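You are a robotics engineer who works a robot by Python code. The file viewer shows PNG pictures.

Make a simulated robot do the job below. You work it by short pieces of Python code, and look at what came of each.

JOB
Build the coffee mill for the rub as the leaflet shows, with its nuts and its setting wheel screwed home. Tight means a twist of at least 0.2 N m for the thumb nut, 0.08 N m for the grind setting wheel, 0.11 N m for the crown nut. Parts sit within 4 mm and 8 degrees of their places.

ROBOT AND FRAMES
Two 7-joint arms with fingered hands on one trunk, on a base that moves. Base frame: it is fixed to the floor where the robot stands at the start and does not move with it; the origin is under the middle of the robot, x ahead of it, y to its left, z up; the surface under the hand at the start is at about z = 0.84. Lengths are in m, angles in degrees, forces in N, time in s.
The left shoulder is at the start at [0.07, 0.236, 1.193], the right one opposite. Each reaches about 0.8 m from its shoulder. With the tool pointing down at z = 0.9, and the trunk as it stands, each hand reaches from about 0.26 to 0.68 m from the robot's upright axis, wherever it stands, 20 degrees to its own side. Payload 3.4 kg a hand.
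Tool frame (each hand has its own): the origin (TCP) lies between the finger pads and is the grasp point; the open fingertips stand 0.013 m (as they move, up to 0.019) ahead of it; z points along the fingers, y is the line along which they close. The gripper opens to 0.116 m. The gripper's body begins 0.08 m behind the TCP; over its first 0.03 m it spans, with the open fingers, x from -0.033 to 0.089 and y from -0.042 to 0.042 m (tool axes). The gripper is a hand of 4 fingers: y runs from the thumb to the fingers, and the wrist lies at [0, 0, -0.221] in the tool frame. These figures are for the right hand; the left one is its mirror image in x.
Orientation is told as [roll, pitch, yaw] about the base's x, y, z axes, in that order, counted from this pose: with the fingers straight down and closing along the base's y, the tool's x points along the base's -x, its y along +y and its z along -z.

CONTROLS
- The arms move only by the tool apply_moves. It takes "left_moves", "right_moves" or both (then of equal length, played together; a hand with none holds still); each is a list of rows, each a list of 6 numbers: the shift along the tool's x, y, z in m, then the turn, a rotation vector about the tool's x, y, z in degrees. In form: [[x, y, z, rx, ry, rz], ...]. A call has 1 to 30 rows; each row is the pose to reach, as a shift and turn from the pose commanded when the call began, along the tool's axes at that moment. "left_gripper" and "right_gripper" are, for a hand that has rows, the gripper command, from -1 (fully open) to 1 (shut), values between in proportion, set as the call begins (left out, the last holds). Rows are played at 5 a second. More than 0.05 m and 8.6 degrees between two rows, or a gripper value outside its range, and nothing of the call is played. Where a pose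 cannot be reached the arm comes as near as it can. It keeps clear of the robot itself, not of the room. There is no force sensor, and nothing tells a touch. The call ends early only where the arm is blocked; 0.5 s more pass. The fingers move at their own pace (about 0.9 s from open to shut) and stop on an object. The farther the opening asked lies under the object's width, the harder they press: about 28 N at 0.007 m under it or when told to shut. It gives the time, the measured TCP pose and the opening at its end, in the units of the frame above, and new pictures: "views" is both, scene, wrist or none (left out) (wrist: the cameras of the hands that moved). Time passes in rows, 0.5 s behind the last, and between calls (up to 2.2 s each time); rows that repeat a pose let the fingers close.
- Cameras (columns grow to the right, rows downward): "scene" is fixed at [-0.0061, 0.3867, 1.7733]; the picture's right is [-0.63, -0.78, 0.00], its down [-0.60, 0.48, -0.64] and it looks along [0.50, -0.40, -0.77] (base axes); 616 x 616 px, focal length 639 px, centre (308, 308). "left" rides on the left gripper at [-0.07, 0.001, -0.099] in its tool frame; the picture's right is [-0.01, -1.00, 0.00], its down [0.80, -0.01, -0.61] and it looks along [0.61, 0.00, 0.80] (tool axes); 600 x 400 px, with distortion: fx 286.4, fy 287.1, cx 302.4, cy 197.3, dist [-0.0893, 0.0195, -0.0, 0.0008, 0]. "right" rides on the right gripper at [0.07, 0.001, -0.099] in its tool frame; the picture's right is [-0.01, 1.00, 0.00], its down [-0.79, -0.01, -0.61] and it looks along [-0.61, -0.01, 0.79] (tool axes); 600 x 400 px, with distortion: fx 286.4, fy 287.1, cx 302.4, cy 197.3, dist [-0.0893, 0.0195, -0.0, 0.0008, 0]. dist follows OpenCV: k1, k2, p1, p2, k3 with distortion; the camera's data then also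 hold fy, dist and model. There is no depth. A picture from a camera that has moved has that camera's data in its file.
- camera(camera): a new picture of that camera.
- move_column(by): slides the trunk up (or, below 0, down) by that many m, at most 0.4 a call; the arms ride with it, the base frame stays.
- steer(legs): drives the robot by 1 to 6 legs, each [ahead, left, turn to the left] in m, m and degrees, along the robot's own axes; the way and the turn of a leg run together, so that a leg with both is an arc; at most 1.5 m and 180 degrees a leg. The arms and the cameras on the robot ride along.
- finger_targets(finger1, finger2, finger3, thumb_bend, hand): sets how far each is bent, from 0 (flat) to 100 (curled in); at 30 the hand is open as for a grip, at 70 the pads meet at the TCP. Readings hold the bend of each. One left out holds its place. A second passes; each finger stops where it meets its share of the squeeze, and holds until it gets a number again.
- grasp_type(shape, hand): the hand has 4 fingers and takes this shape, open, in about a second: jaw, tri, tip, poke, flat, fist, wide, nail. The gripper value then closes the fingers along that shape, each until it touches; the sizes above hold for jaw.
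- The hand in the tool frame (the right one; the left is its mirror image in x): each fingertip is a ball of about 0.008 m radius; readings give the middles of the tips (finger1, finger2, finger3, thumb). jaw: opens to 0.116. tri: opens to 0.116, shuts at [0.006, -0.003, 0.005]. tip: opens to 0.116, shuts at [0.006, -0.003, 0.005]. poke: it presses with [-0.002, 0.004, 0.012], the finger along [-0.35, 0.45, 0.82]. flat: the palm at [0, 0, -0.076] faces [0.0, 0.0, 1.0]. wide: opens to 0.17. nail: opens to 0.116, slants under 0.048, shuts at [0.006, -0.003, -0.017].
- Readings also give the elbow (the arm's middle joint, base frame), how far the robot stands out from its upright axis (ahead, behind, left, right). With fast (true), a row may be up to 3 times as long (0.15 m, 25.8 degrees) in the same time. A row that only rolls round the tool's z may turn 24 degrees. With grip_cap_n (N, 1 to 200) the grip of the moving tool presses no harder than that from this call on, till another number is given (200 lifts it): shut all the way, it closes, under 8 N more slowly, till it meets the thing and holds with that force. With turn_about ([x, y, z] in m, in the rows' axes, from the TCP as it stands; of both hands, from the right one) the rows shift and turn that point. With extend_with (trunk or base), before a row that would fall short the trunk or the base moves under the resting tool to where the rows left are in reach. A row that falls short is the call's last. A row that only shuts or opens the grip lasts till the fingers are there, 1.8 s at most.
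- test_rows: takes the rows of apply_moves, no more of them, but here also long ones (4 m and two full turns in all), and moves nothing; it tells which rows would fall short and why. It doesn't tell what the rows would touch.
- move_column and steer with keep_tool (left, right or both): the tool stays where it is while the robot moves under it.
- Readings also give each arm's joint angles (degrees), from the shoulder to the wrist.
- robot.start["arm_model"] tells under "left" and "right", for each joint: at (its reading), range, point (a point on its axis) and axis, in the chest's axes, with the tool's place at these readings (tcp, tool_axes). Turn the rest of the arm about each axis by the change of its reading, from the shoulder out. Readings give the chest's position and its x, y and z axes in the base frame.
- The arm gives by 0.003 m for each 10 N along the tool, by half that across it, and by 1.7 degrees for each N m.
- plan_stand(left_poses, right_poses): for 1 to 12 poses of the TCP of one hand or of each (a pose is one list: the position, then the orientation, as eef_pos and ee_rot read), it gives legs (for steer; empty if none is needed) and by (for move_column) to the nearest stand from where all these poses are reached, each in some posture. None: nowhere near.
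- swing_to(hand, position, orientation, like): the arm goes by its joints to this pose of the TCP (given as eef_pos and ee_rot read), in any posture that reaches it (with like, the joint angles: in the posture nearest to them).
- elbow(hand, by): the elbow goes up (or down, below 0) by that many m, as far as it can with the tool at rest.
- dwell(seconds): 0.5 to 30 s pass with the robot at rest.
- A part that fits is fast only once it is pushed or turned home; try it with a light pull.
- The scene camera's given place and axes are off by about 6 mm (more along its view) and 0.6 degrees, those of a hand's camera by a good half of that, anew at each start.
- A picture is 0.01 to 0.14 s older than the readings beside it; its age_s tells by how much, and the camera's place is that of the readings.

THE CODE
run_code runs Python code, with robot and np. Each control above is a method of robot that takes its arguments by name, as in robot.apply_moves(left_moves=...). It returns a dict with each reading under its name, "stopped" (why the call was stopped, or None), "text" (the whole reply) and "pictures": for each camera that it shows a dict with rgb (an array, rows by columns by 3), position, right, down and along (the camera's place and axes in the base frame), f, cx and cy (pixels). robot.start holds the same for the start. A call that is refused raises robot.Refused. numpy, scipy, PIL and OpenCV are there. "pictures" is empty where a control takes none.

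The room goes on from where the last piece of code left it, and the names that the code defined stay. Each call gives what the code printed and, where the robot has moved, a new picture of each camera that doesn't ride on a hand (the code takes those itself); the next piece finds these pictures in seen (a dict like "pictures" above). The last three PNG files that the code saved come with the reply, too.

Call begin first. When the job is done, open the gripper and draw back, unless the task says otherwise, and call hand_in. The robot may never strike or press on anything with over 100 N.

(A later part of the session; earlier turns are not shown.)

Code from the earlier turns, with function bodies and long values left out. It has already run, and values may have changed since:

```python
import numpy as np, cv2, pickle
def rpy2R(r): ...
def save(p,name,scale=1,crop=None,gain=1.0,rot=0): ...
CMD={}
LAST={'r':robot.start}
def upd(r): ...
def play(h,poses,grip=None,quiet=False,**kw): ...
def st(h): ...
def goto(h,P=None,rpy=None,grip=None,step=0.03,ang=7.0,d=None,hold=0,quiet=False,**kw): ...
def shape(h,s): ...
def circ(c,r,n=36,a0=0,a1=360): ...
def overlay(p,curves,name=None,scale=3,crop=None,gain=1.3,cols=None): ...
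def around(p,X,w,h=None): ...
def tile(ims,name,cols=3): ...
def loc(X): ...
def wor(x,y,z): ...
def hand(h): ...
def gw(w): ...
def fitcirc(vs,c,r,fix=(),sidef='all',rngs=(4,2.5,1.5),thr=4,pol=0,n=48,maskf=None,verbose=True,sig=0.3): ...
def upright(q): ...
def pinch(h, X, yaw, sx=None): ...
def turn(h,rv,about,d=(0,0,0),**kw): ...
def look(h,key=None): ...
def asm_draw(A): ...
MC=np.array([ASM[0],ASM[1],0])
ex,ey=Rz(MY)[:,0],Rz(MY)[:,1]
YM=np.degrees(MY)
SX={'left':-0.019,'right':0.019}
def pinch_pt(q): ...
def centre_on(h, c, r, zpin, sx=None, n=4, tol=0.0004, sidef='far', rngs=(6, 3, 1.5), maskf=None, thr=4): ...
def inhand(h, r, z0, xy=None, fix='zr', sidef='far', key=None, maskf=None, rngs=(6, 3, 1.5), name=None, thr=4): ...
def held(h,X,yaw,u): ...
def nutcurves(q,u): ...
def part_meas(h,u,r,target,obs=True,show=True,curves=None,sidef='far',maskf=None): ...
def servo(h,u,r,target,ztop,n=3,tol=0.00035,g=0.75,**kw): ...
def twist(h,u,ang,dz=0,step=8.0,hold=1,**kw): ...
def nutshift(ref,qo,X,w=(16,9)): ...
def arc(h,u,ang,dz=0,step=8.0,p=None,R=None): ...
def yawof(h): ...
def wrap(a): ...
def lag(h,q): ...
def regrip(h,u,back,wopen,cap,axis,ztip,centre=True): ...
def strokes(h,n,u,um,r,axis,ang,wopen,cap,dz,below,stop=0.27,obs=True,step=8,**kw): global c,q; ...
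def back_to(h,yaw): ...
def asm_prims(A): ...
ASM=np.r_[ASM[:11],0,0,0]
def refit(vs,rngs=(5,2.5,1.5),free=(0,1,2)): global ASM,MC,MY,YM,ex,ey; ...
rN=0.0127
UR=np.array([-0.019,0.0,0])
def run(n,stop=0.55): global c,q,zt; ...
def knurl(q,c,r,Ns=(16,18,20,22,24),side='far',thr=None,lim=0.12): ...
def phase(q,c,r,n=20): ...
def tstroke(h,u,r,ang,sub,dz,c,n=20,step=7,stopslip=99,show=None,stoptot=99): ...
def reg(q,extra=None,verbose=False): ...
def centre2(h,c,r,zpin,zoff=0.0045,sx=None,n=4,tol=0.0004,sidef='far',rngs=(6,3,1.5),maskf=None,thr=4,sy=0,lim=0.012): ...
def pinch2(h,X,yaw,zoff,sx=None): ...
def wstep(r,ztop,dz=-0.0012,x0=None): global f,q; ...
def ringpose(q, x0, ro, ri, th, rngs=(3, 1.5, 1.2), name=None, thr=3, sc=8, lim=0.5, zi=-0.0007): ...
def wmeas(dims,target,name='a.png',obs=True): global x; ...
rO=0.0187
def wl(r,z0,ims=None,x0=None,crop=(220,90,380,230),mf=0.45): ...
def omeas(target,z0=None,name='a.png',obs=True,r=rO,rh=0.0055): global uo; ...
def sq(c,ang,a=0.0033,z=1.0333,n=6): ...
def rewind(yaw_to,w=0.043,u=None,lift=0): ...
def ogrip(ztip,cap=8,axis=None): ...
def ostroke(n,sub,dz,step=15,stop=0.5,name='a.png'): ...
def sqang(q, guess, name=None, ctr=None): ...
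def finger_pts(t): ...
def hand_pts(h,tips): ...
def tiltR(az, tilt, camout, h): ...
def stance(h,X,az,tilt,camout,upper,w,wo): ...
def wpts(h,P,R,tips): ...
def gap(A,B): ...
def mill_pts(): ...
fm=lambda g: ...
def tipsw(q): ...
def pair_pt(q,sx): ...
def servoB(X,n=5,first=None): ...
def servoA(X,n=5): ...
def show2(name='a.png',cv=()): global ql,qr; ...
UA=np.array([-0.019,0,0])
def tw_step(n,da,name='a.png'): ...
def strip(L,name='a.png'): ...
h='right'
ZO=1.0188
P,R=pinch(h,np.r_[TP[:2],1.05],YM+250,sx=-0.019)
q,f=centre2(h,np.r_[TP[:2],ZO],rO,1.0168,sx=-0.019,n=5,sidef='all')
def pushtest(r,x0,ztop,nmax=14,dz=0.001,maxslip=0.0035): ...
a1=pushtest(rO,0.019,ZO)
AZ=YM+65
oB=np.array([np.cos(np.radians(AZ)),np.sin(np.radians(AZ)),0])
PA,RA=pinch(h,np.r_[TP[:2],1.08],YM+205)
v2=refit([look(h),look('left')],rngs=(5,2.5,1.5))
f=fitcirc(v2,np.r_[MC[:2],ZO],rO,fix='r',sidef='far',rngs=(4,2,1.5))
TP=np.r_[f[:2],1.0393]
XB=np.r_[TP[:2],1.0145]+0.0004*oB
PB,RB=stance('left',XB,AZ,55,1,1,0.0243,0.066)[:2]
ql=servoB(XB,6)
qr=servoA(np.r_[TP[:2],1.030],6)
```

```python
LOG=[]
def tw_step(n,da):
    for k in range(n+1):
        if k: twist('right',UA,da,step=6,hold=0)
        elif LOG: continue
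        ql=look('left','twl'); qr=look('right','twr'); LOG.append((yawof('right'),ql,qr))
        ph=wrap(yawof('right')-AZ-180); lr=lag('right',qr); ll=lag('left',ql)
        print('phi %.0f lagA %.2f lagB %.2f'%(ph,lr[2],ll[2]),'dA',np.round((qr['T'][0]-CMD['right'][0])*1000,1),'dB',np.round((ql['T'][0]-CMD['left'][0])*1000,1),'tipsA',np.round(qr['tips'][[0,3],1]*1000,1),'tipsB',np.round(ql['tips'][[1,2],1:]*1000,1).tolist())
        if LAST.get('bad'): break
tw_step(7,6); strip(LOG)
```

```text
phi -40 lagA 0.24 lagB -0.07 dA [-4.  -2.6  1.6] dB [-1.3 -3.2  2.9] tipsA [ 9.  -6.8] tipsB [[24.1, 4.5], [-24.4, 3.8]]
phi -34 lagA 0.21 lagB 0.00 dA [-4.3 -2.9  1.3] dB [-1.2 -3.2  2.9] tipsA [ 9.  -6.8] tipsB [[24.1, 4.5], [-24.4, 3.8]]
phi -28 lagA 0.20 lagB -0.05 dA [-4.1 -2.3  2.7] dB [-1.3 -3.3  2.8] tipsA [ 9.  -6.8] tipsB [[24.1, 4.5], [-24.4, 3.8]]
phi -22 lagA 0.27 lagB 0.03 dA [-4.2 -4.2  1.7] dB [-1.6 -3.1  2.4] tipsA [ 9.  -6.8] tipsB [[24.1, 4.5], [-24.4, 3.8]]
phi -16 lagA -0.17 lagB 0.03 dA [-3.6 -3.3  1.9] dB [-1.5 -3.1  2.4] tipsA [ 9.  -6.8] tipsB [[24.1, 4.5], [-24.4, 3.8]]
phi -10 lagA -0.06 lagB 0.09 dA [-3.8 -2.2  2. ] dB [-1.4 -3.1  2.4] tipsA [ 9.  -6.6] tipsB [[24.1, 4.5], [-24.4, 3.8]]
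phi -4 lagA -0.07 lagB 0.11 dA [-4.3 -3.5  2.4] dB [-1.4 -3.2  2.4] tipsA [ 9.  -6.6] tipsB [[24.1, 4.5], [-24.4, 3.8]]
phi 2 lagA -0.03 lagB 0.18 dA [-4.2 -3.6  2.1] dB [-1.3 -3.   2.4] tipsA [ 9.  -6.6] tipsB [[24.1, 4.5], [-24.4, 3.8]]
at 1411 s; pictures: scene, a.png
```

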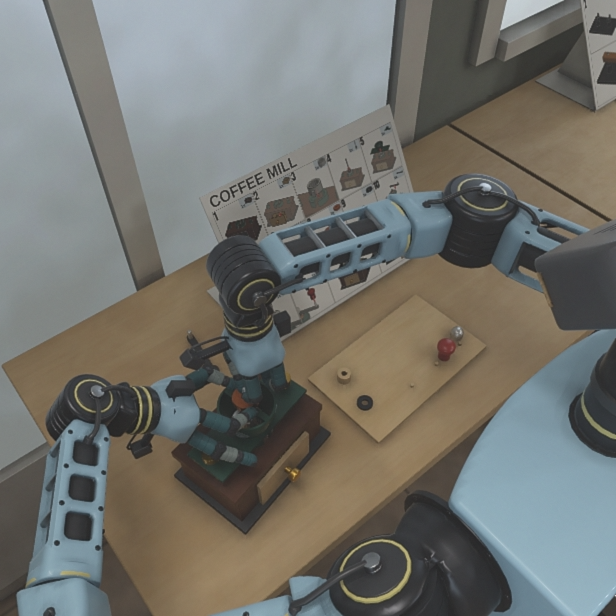

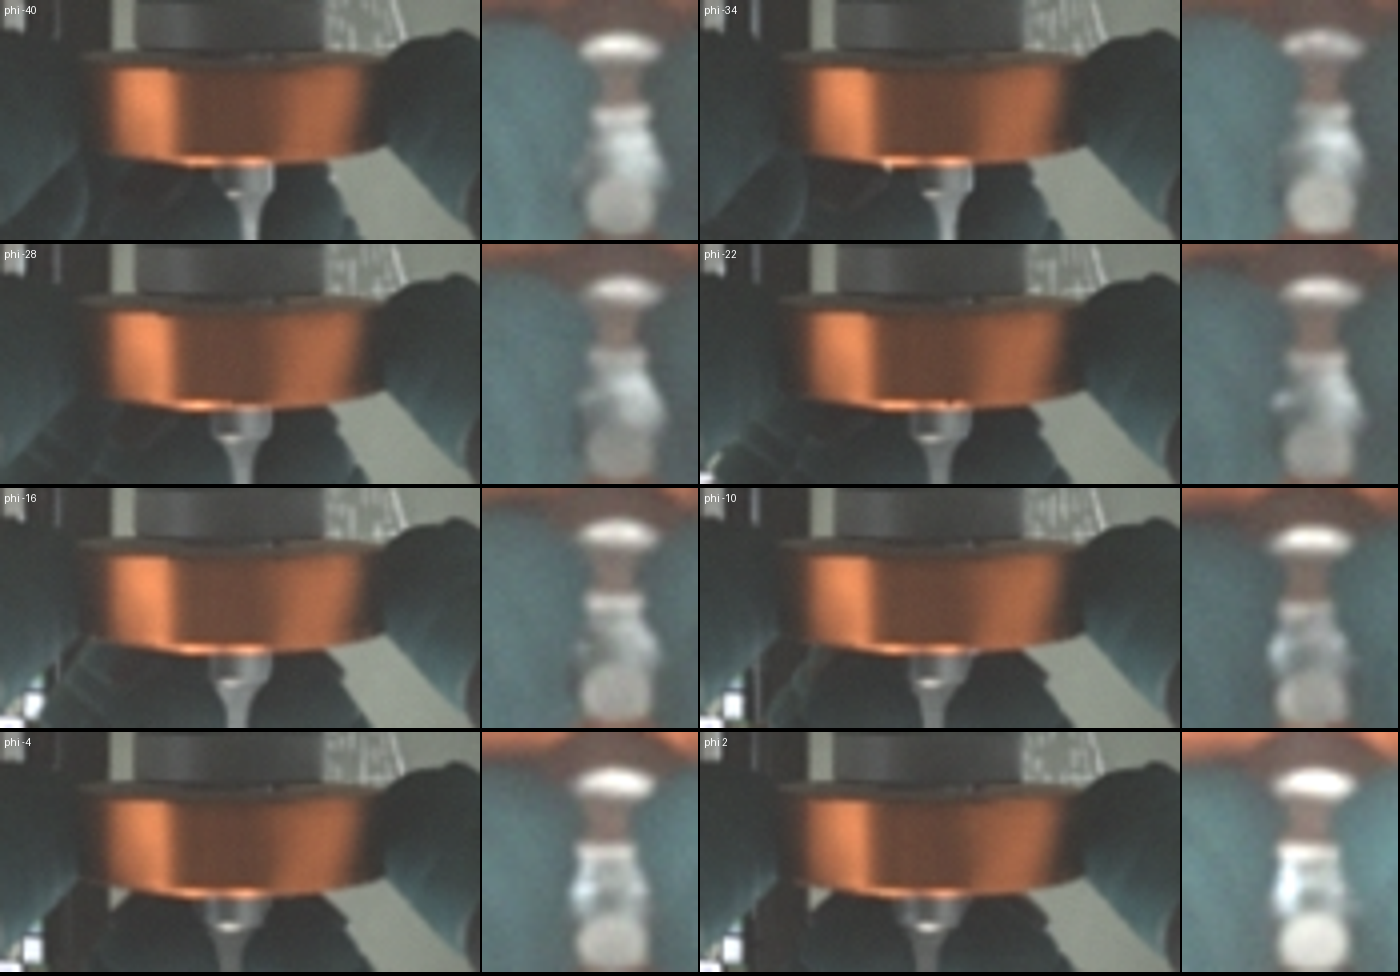

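```python
tw_step(7,6); strip(LOG[-8:])
```

```text
phi 8 lagA 0.05 lagB 0.15 dA [-3.3 -3.8  2.9] dB [-1.9 -3.4  1.8] tipsA [ 9.  -6.6] tipsB [[24.1, 4.5], [-24.4, 3.8]]
phi 14 lagA -0.04 lagB 0.18 dA [-3.5 -3.1  1.6] dB [-1.8 -3.3  1.8] tipsA [ 9.6 -7. ] tipsB [[24.1, 4.5], [-24.4, 3.8]]
phi 20 lagA -0.23 lagB 0.15 dA [-3.2 -3.   2.4] dB [-1.8 -3.5  1.8] tipsA [ 9.6 -8.1] tipsB [[24.1, 4.5], [-24.4, 3.8]]
phi 26 lagA -0.41 lagB 0.16 dA [-3.7 -3.8  2.2] dB [-1.7 -3.6  1.9] tipsA [ 9.6 -8.1] tipsB [[24.1, 4.5], [-24.4, 3.8]]
phi 32 lagA 0.11 lagB 0.22 dA [-2.7 -3.7  1.7] dB [-1.5 -2.7  2.2] tipsA [ 9.6 -8.1] tipsB [[24.1, 4.5], [-22.7, 3.1]]
phi 38 lagA -0.10 lagB 0.22 dA [-3.3 -3.7  1.1] dB [-1.5 -2.9  2.2] tipsA [ 9.6 -8.1] tipsB [[24.1, 4.5], [-22.8, 2.8]]
phi 44 lagA -0.05 lagB 0.23 dA [-3.1 -3.5  2. ] dB [-1.5 -2.8  2.2] tipsA [ 9.6 -8.1] tipsB [[24.1, 4.5], [-22.8, 2.8]]
at 1417 s; pictures: scene, a.png
```

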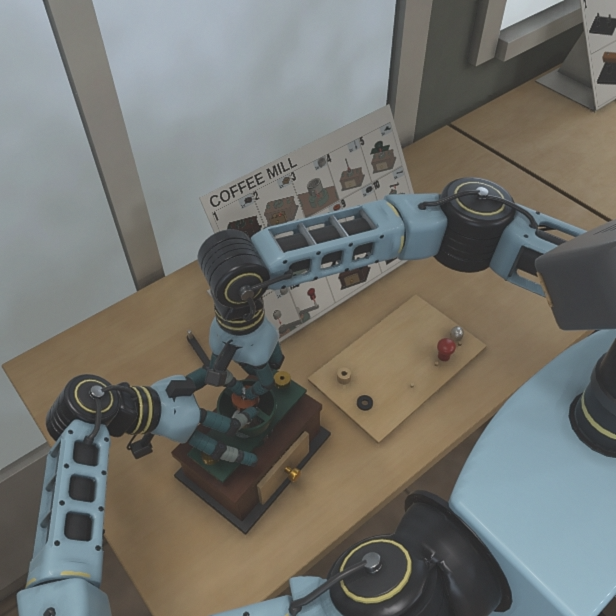

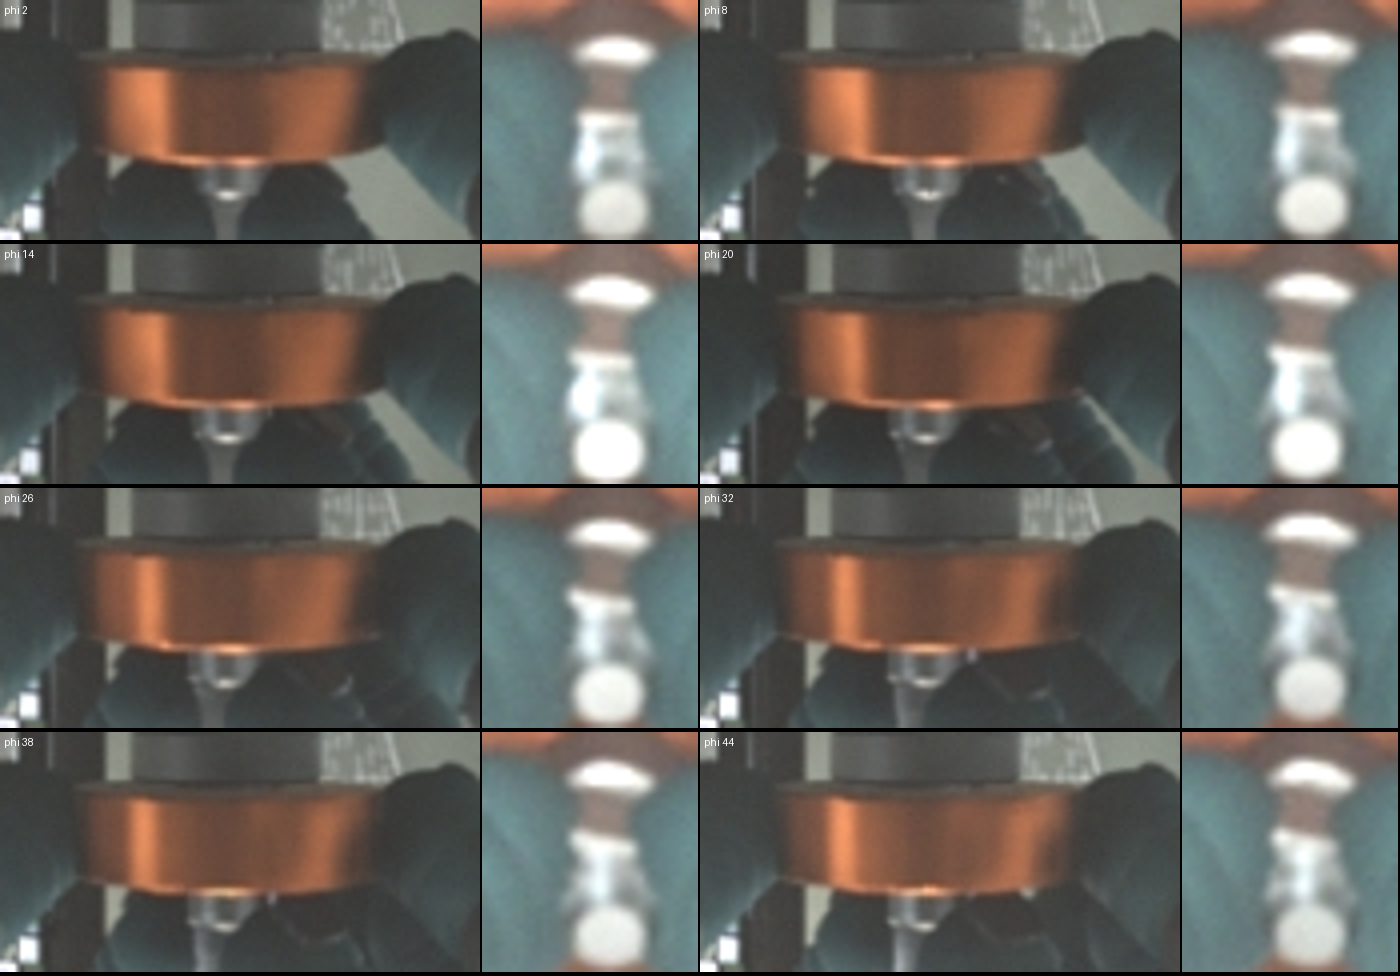

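```python
twist('right',UA,-8,step=6,hold=0)
r=upd(robot.finger_targets(finger2=52,finger3=52,hand='left')); hand('left')
twist('right',UA,-76,step=8); hand('right')
ql=servoB(XB,2)
r=upd(robot.finger_targets(finger2=80,finger3=80,hand='left')); r=upd(robot.dwell(seconds=1)); hand('left')
LOG1=LOG; LOG=[]
tw_step(7,6); strip(LOG)
```

```text
left w 0.136 bend [20.0, 52.0, 52.0, 11.0] tips mm [[-19.3, 74.7, 0.0], [19.5, 34.5, 5.0], [19.5, -34.5, 5.6], [-18.5, -76.4, 0.5]]
  right w 0.0 bend [70.0, 71.0, 72.0, 70.0] tips mm [[19.4, 9.6, 3.8], [-19.2, 5.8, 3.9], [-19.0, -3.9, 3.9], [17.3, -7.1, 5.5]]
  B err [-0.2  0.4 -0.2]
  left w 0.136 bend [20.0, 59.0, 59.0, 11.0] tips mm [[-19.3, 74.7, 0.0], [19.1, 24.0, 4.5], [19.1, -23.5, 4.3], [-18.5, -76.4, 0.5]]
phi -40 lagA 0.06 lagB -0.09 dA [-3.4 -3.2  1.7] dB [-1.5 -3.8  2.4] tipsA [ 9.6 -7.6] tipsB [[24.0, 4.5], [-23.5, 4.3]]
phi -34 lagA 0.18 lagB -0.07 dA [-2.7 -3.1  2. ] dB [-1.3 -3.8  2.4] tipsA [ 9.6 -7.6] tipsB [[24.0, 4.5], [-23.0, 5.2]]
phi -28 lagA 0.16 lagB 0.01 dA [-3.9 -3.4  1.5] dB [-1.3 -3.8  2.4] tipsA [ 9.6 -7.6] tipsB [[24.0, 4.5], [-23.0, 5.2]]
phi -22 lagA -0.03 lagB 0.10 dA [-4.  -2.6  2.2] dB [-1.2 -3.5  3. ] tipsA [ 9.6 -7. ] tipsB [[24.0, 4.5], [-23.0, 5.2]]
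phi -16 lagA -0.26 lagB 0.20 dA [-3.4 -3.   2.5] dB [-0.9 -2.7  2.8] tipsA [ 9.6 -7. ] tipsB [[24.0, 4.5], [-23.0, 5.2]]
phi -10 lagA 0.06 lagB 0.26 dA [-3.3 -2.9  2.1] dB [-0.9 -2.8  2.8] tipsA [ 9.6 -7.9] tipsB [[25.2, 3.6], [-23.0, 5.2]]
phi -4 lagA -0.11 lagB 0.24 dA [-3.7 -3.4  1.4] dB [-0.9 -2.8  2.8] tipsA [ 9.6 -7.9] tipsB [[25.2, 3.6], [-23.0, 5.2]]
phi 2 lagA -0.06 lagB -0.13 dA [-1.1 -6.6  2.8] dB [-0.4 -2.4  2.8] tipsA [4.9 0.2] tipsB [[25.6, 5.3], [-21.7, 3.8]]
at 1430 s; pictures: scene, a.png
```

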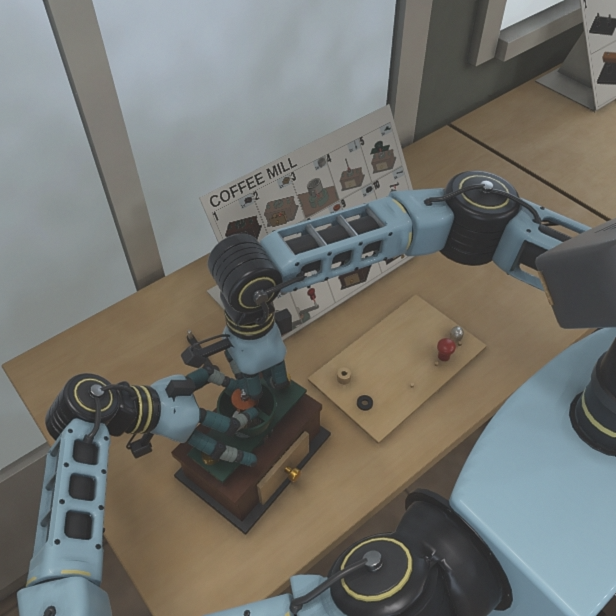

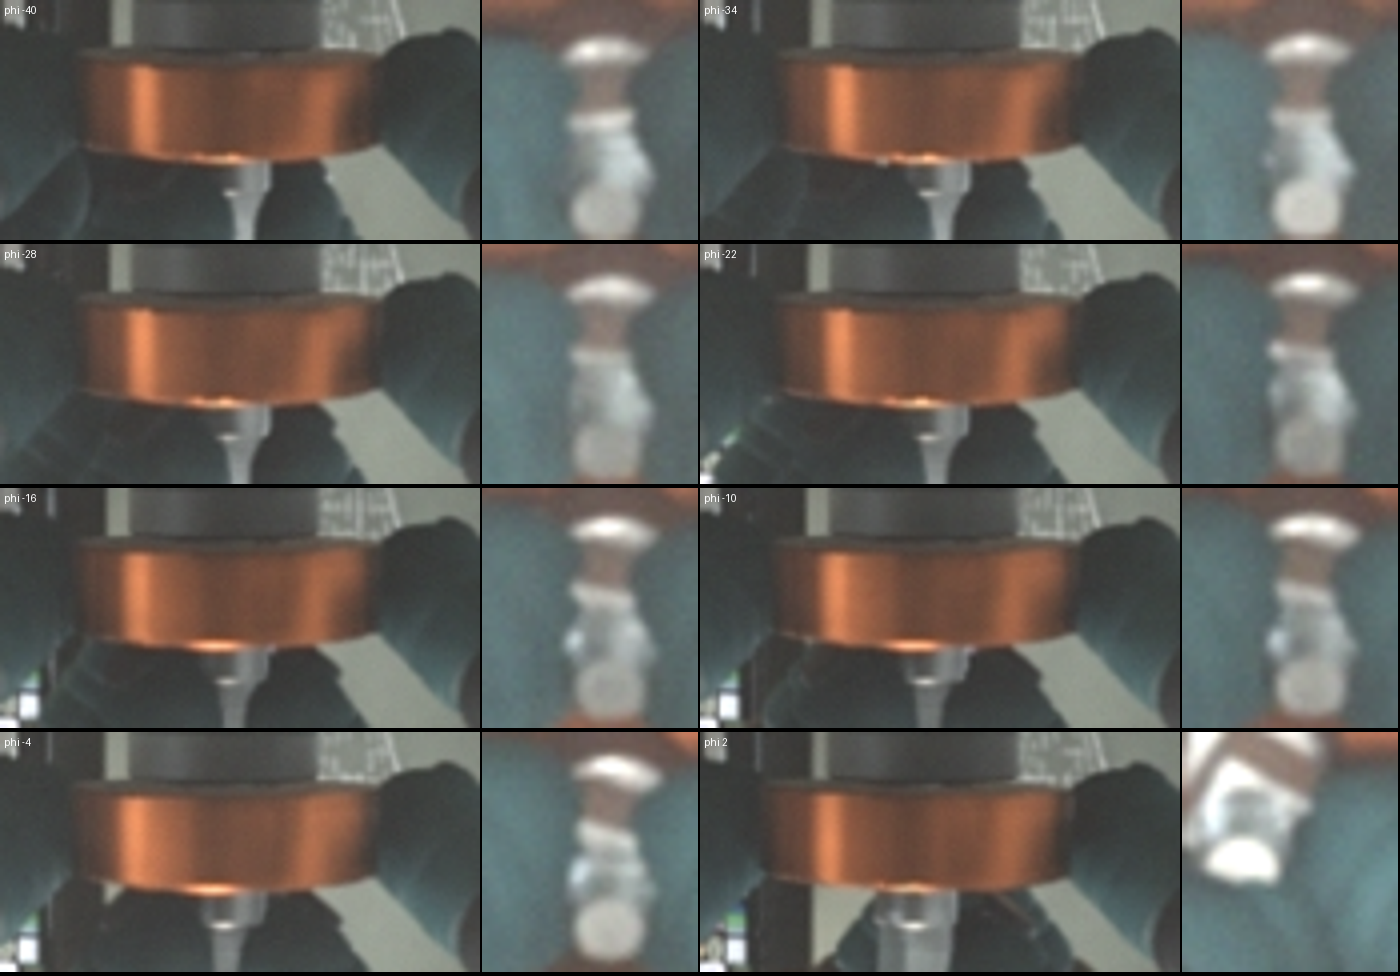

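```python
goto('right',grip=gw(0.022),hold=3,quiet=True)
goto('right',d=[0,0,0.04],step=0.01,quiet=True)
r=upd(robot.finger_targets(finger2=48,finger3=48,hand='left')); hand('left')
show2('b.png')
RB=CMD['left'][1]
goto('left',d=-0.05*RB[:,2],step=0.012,quiet=True)
goto('left',d=0.05*oB,step=0.02,quiet=True)
shape('left','wide')
turn('left',-15*np.cross([0,0,1.],oB),CMD['left'][0],ang=6,hold=1)
goto('right',d=[0,0,0.01],grip=gw(0.07),hold=3,quiet=True)
v2=refit([look('right','aw_r'),look('left','aw_l')],rngs=(8,4,2,1.5))
f=fitcirc(v2,np.r_[MC[:2],ZO],rO,fix='r',sidef='far',rngs=(4,2,1.5)); print('wheel',loc(f[:3])); TP=np.r_[f[:2],1.0393]
tile([overlay(v,[asm_draw(ASM),circ(f[:3],rO)[0]],None,1.2,gain=1.5) for v in v2],'a.png',2)
```

```text
left w 0.136 bend [20.0, 48.0, 48.0, 11.0] tips mm [[-19.3, 74.7, 0.0], [19.5, 39.8, 4.7], [19.6, -41.0, 5.3], [-18.5, -76.4, 0.5]]
left t 1438.8 pos [0.4494 0.2563 1.0302] rot [-0.1, 40.0, 77.5] dp_mm [-1.  -4.3  2.2] drot [-0.  -0.1  0. ] w 0.1699 q [71.0, 69.4, -67.0, 93.3, -57.3, 87.7, 11.0]
mill [0.4253 0.1543] 12.53618494599317 moved mm [-0.2 -0.1] deg 0.05 body [ 1.17 -0.59] 0.03 (244, np.float64(0.19))
[[ 0.04  1.04  0.14 -0.03 -0.02  0.01]
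 [-0.04 -1.04 -0.32  0.01 -0.02 -0.  ]]
  circ [0.4259 0.1539 1.0184 0.0187] n 53 med 0.11
wheel [ 0.0005 -0.0006  1.0184]
at 1440 s; pictures: scene, b.png, a.png
```

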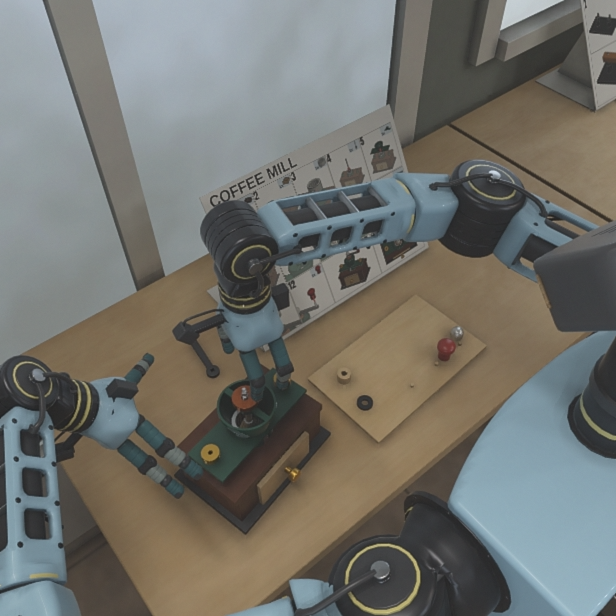

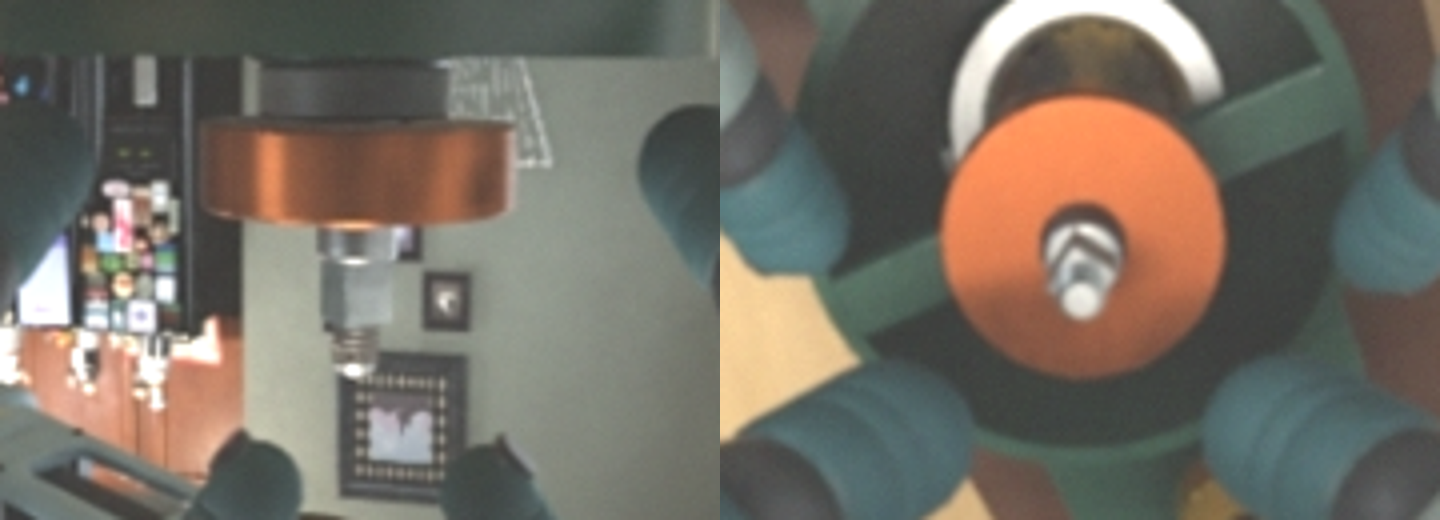

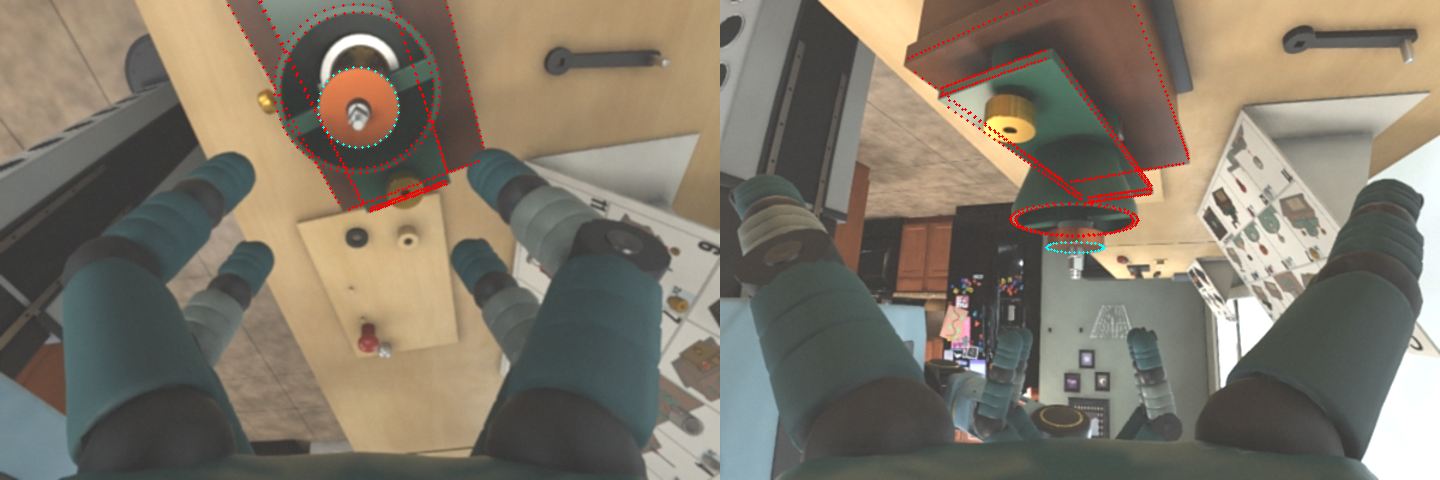

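```python
h='right'
SR=wor(0.001,-0.079,0.9603)
P,R=pinch(h,np.r_[SR[:2],1.06],YM+285)
goto(h,P+[0.003,0.003,0],R,grip=gw(0.038),quiet=True)
goto(h,d=[0,0,-0.075],step=0.02,hold=1,quiet=True)
q,f=centre2(h,np.r_[SR[:2],0.9732],rN,0.9708,n=6,sidef='all',lim=0.025); print('free give',(q['T'][0][2]-CMD[h][0][2])*1000, loc(f[:3]))
goto(h,grip=1,hold=10,grip_cap_n=200,quiet=True); hand(h)
a1=pushtest(rN,-0.019,0.9732,nmax=12,dz=0.0015,maxslip=0.005)
goto(h,d=[0,0,(a1[-1,1]-a1[-1,0])-(a1[0,1]-a1[0,0])],hold=1,quiet=True)
goto(h,grip=gw(0.038),hold=6,quiet=True); st(h)
```

```text
centre err mm [  0.3  -0.  -16.1] circle off [ 0.4 -0.8]
  centre err mm [ 0.3  0.8 -7.5] circle off [-0.1 -0.4]
  centre err mm [ 0.1 -0.4 -1.9] circle off [ 0.6 -0.5]
  centre err mm [ 0.4  0.1 -0.4] circle off [ 0.1 -0.5]
  centre err mm [-0.6 -0.6 -0.1] circle off [0.4 0.4]
  centre err mm [-0.6 -0.2 -0.4] circle off [0.3 0.4]
  centre err mm [ 0.2  1.  -0.4] circle off [-0.2 -0.4]
free give 2.0987317472287437 [ 0.0007 -0.0793  0.9732]
  right w 0.0156 bend [64.0, 72.0, 72.0, 62.0] tips mm [[19.0, 17.8, 4.6], [-18.5, 3.8, 3.7], [-19.1, -6.0, 3.0], [18.5, -17.0, 3.5]]
   cmd   [  0.   -1.5  -3.   -4.5  -6.   -7.5  -9.  -10.5 -12.  -13.5]
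   tool  [ 0.  -0.4 -0.2 -0.6 -2.5 -2.7 -3.2 -3.8 -4.8 -6.4]
   give  [1.5 2.6 4.3 5.5 5.  6.3 7.3 8.2 8.7 8.6]
   vis   [ 0.  -0.2 -0.7 -1.1 -1.5 -1.8 -2.4 -2.5 -3.8 -5.9]
   tip z [4.  4.  4.  4.  3.8 3.8 3.8 3.6 3.6 3.6] y [17.4 17.4 17.4 17.4 17.2 17.2 17.2 16.5 16.5 16.5]
right t 1456.9 pos [0.4529 0.0586 0.9694] rot [0.0, 0.0, -62.3] dp_mm [-2.3 -4.8  2.2] drot [0.  0.  0.2] w 0.0374 q [87.3, 4.3, -89.4, 79.4, -92.9, 89.7, -132.7]
at 1457 s; pictures: scene, a.png
```

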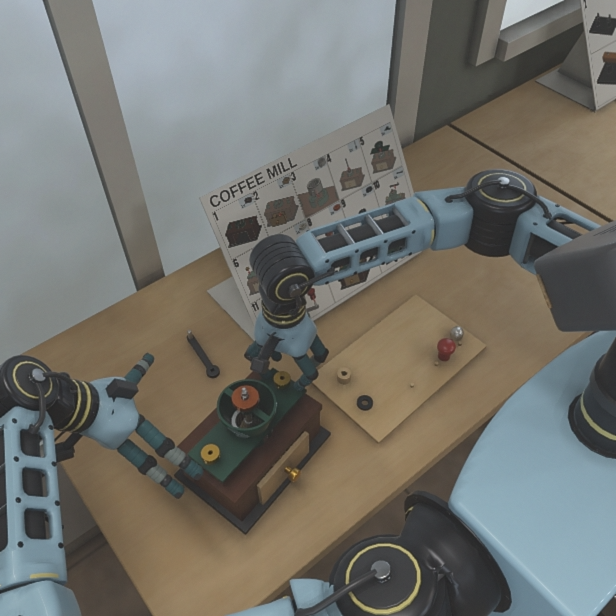

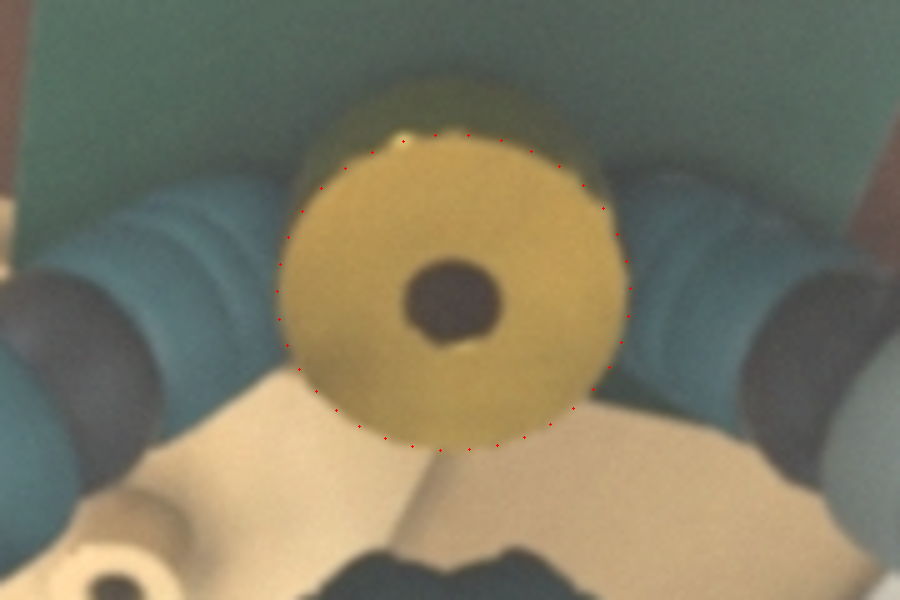

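```python
def nphase(h,c,n=3):
    out=[]
    for k in range(n):
        q=reg(look(h,'np')); f=fitcirc([q],c,rN,fix='zr',sidef='all',rngs=(3,1.5),verbose=False); k_,o=knurl(q,f[:3],rN,(20,),side='both',thr=4 if h=='right' else 8); out.append(o[0][1]*np.exp(1j*np.radians(o[0][2]*20)))
    z=np.mean(out); return np.degrees(np.angle(z))/20,abs(z)
def quick(h,c,u,n,ang=24,yaw0=None):
    ph0=None
    for k in range(n+1):
        q,f=centre2(h,c,rN,c[2]-0.0055,n=3,sidef='all',tol=0.0005); ph,am=nphase(h,c)
        print('== knurl %.1f (amp %.2f)'%(ph,am),'' if ph0 is None else 'advance %.1f'%(((ph0-ph)+3)%18-3)); ph0=ph
        if k==n or LAST.get('bad'): break
        goto(h,grip=1,hold=4,grip_cap_n=200,quiet=True); l0=lag(h,look(h))[2]
        twist(h,u,-ang,step=8,hold=0); q=look(h); print('   lag before %.2f after %.2f'%(l0,lag(h,q)[2]),'d',np.round((q['T'][0]-CMD[h][0])*1000,1))
        a=arc(h,u,ang); play(h,[CMD[h]]*3+a+[a[-1]],grip=gw(0.036),quiet=True)
quick('right',np.r_[SR[:2],0.9732],UR,3)
```

```text
centre err mm [0.  0.8 3.4] circle off [ 0.6 -0.9]
  centre err mm [ 0.2 -0.1  2.1] circle off [ 0.5 -0.4]
  centre err mm [-0.2 -0.4  0.6] circle off [ 0.6 -0.3]
== knurl 7.7 (amp 0.22) 
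   lag before 0.15 after 0.61 d [-3.7 -3.8  0.5]
  centre err mm [-0.9 -1.1  0.5] circle off [0.1 0.4]
  centre err mm [-0.1 -0.3 -0.6] circle off [ 0.4 -0.1]
== knurl -8.3 (amp 0.23) advance -2.0
   lag before 0.17 after 0.48 d [-1.5 -3.   0.8]
  centre err mm [-0.5  0.2  0.1] circle off [ 0.1 -0.2]
  centre err mm [0.7 0.3 0.2] circle off [-0.2 -0.6]
  centre err mm [ 0.3 -0.1 -0.3] circle off [ 0.9 -0.6]
== knurl 6.6 (amp 0.19) advance 3.2
   lag before 0.11 after 0.39 d [-3.1 -3.7  0.8]
  centre err mm [ 0.2  0.4 -1.1] circle off [ 0.4 -1.2]
  centre err mm [-0.2  0.2 -0.6] circle off [ 0.4 -1.1]
== knurl 6.3 (amp 0.17) advance 0.3
at 1479 s; pictures: scene, a.png
```

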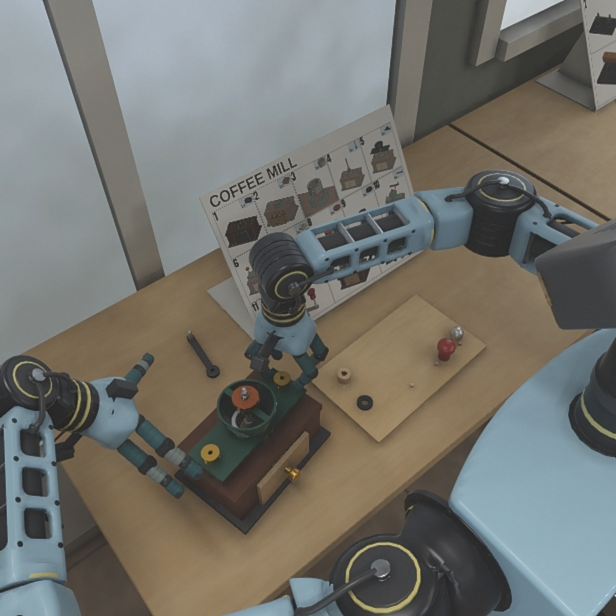

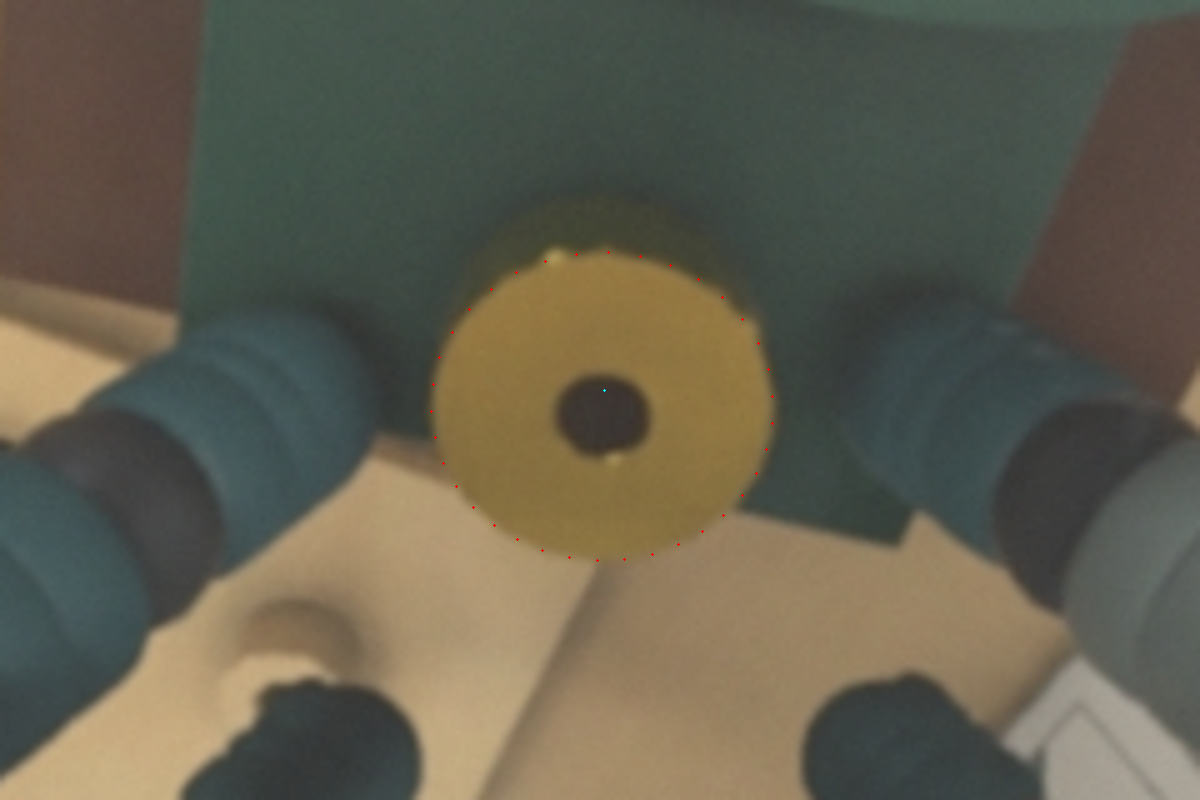

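```python
goto('right',d=[0,0,0.03],step=0.015,quiet=True)
goto('right',[0.40,-0.07,1.03],[0,0,270],quiet=True)
h='left'
SL=wor(0.001,0.0768,0.9603)
goto(h,[SL[0],SL[1]+0.05,1.08],[0,0,60],ang=8,quiet=True)
shape(h,'jaw')
P,R=pinch(h,np.r_[SL[:2],1.06],YM-78)
goto(h,P+[0.002,0.02,0.01],rpy2R([0,0,0]),grip=gw(0.038),ang=8,quiet=True)
goto(h,P+[0.002,0.003,0],R,ang=8,quiet=True)
goto(h,d=[0,0,-0.072],step=0.02,hold=1)
q,f=centre2(h,np.r_[SL[:2],0.9732],rN,0.982,n=3,sidef='all',lim=0.025); print(loc(f[:3]))
```

```text
left t 1490.5 pos [0.4026 0.2464 0.9951] rot [-0.1, 0.3, -65.3] dp_mm [-1.1 -3.4  2.6] drot [0.2 0.2 0.2] w 0.0376 q [71.5, 65.2, -68.3, 121.6, -94.2, 98.3, -100.6]
  centre err mm [-1.7  0.5 -8.3] circle off [ 0.2 -0.2]
  centre err mm [ 0.2  0.1 -3.2] circle off [ 0.7 -0.4]
  centre err mm [-0.4  0.3 -2. ] circle off [ 0.2 -0. ]
  centre err mm [ 0.2 -0.5  0.4] circle off [-0.7 -0.6]
[0.0002 0.0764 0.9732]
at 1492 s; pictures: scene, a.png
```

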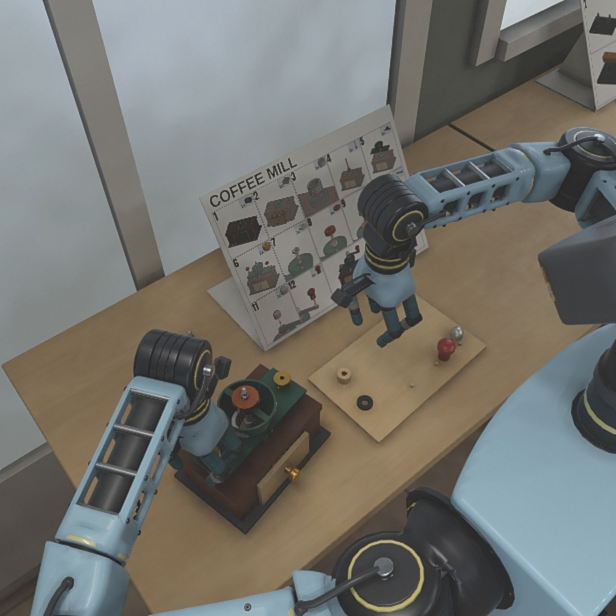

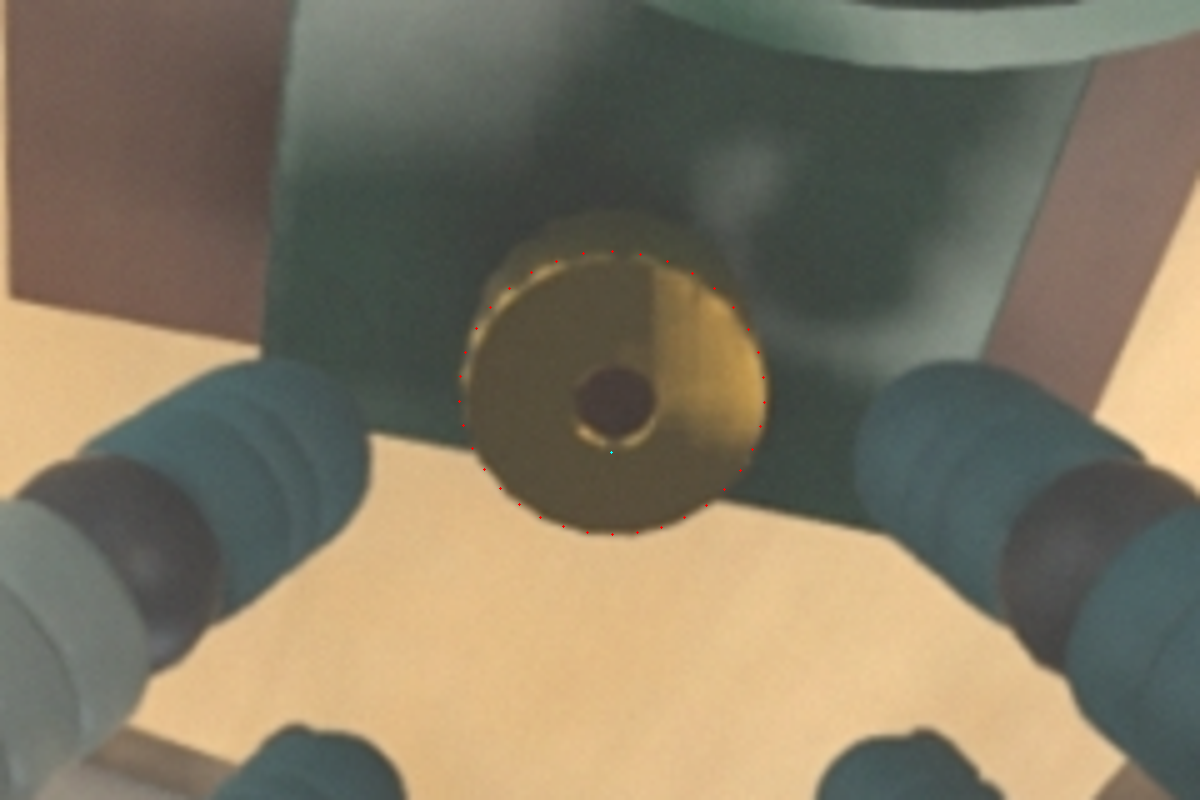

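```python
goto(h,d=[0,0,-0.013],step=0.007,hold=1,quiet=True)
quick('left',np.r_[f[:2],0.9732],np.array([0.019,0.0,0]),3)
```

```text
centre err mm [-0.4 -0.5 -2.3] circle off [0.8 0.2]
  centre err mm [ 0.4  0.1 -1.1] circle off [0.9 0.6]
  centre err mm [-0.   0.3 -0.7] circle off [0.8 0.6]
== knurl -3.1 (amp 0.10) 
   lag before 0.40 after 0.42 d [-0.6 -3.   2.9]
  centre err mm [ 0.4 -0.6  0.2] circle off [0.9 0.4]
  centre err mm [ 0.3 -0.5 -0. ] circle off [1.  0.3]
== knurl -3.0 (amp 0.10) advance -0.1
   lag before 0.06 after 0.46 d [-1.1 -1.2  2.6]
  centre err mm [-0.1  0.5  0.6] circle off [0.3 0.7]
  centre err mm [-0.2 -1.1  0.5] circle off [1.  0.1]
  centre err mm [-0.3  0.1 -0.6] circle off [0.9 1.1]
== knurl -2.5 (amp 0.08) advance -0.5
   lag before 0.33 after 0.25 d [-0.6 -4.4  2.7]
  centre err mm [ 0.   0.1 -0.7] circle off [1.1 0.4]
== knurl -3.5 (amp 0.08) advance 1.0
at 1513 s; pictures: scene, a.png
```

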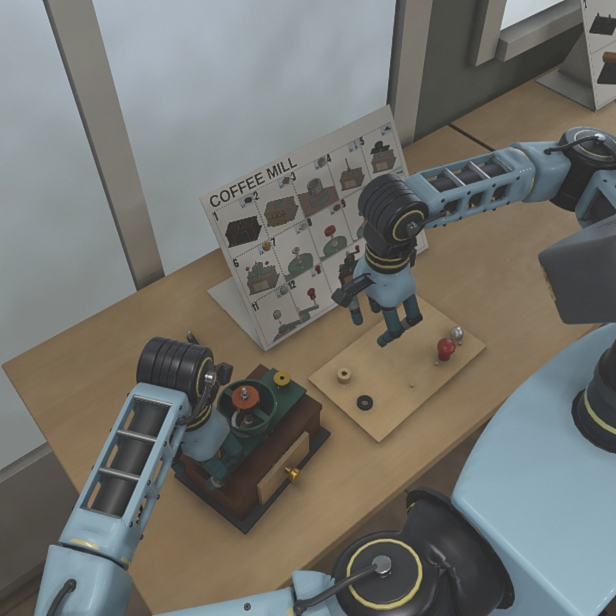

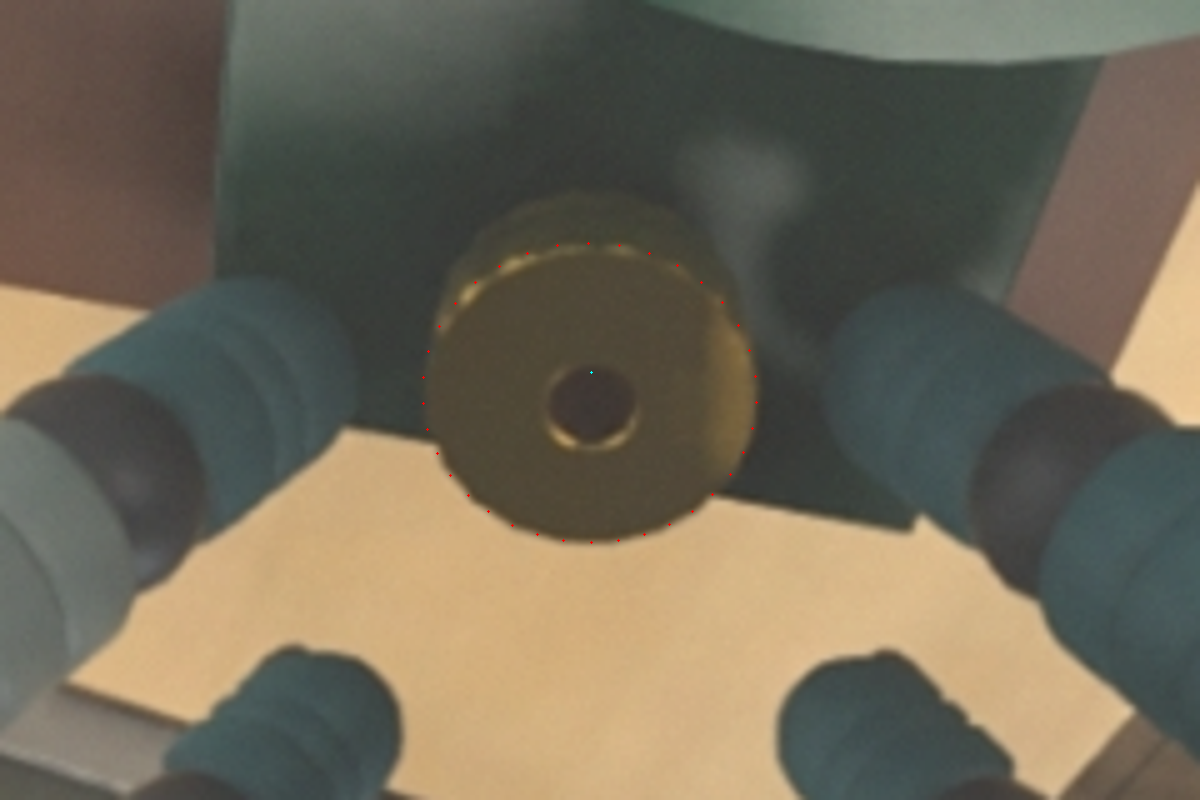

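```python
goto('left',d=[0,0,0.03],step=0.015,quiet=True)
goto('left',d=[0,0.03,0.075],quiet=True)
d45=(ex+ey)/np.sqrt(2)
OBS_S=(MC+0.10*d45+[0,0,1.035],[0,35,YM+45])
goto('left',OBS_S[0]+0.02*d45+[0,0,0.05],[0,0,YM+45],ang=8,quiet=True)
shape('left','wide')
goto('left',*OBS_S,hold=1)
h='right'
BW=np.array([0.3828,-0.0453,0.8533]); rB=0.0138
shape(h,'nail')
P,R=pinch2(h,[BW[0]+0.003,BW[1]+0.002,0.93],215,-0.017)
goto(h,P,[0,-2,215],grip=gw(0.036),ang=8,hold=2,quiet=True)
goto(h,d=[0,0,-0.045],step=0.015,hold=1,quiet=True)
q,f=centre2(h,BW,rB,0.875,zoff=-0.017,n=3,sidef='all',lim=0.02)
fo=fitcirc([q],f[:3],rB,fix='z',sidef='far',rngs=(2,1.5)); fi=fitcirc([q],f[:3],0.0056,fix='z',sidef='all',rngs=(3,1.5)); hand(h)
save(q,'b.png',2,gain=1.6)
```

```text
left t 1521.0 pos [0.4784 0.237  1.0372] rot [0.3, 34.7, 57.9] dp_mm [-0.6 -1.7  2.2] drot [0.4 0.  0.2] w 0.1696 q [72.1, 50.7, -61.8, 77.5, -68.9, 104.7, -1.5]
  centre err mm [ -1.2   0.5 -11.1] circle off [-0.3 -1.5]
  centre err mm [-0.5  0.3 -4.3] circle off [-0.4 -0.2]
  centre err mm [ 0.   0.  -1.2] circle off [-0.5 -0.3]
  centre err mm [ 0.1  0.7 -0.9] circle off [ 0.2 -0.4]
  circ [ 0.3831 -0.0456  0.8533  0.0139] n 30 med 0.07
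  circ [ 0.3835 -0.0454  0.8533  0.0053] n 16 med 0.04
  right w 0.0359 bend [61.0, 61.0, 61.0, 48.0] tips mm [[19.3, 24.9, -16.8], [-19.3, 25.6, -17.0], [-19.5, -25.1, -17.1], [18.0, -25.3, -16.2]]
at 1527 s; pictures: scene, a.png, b.png
```

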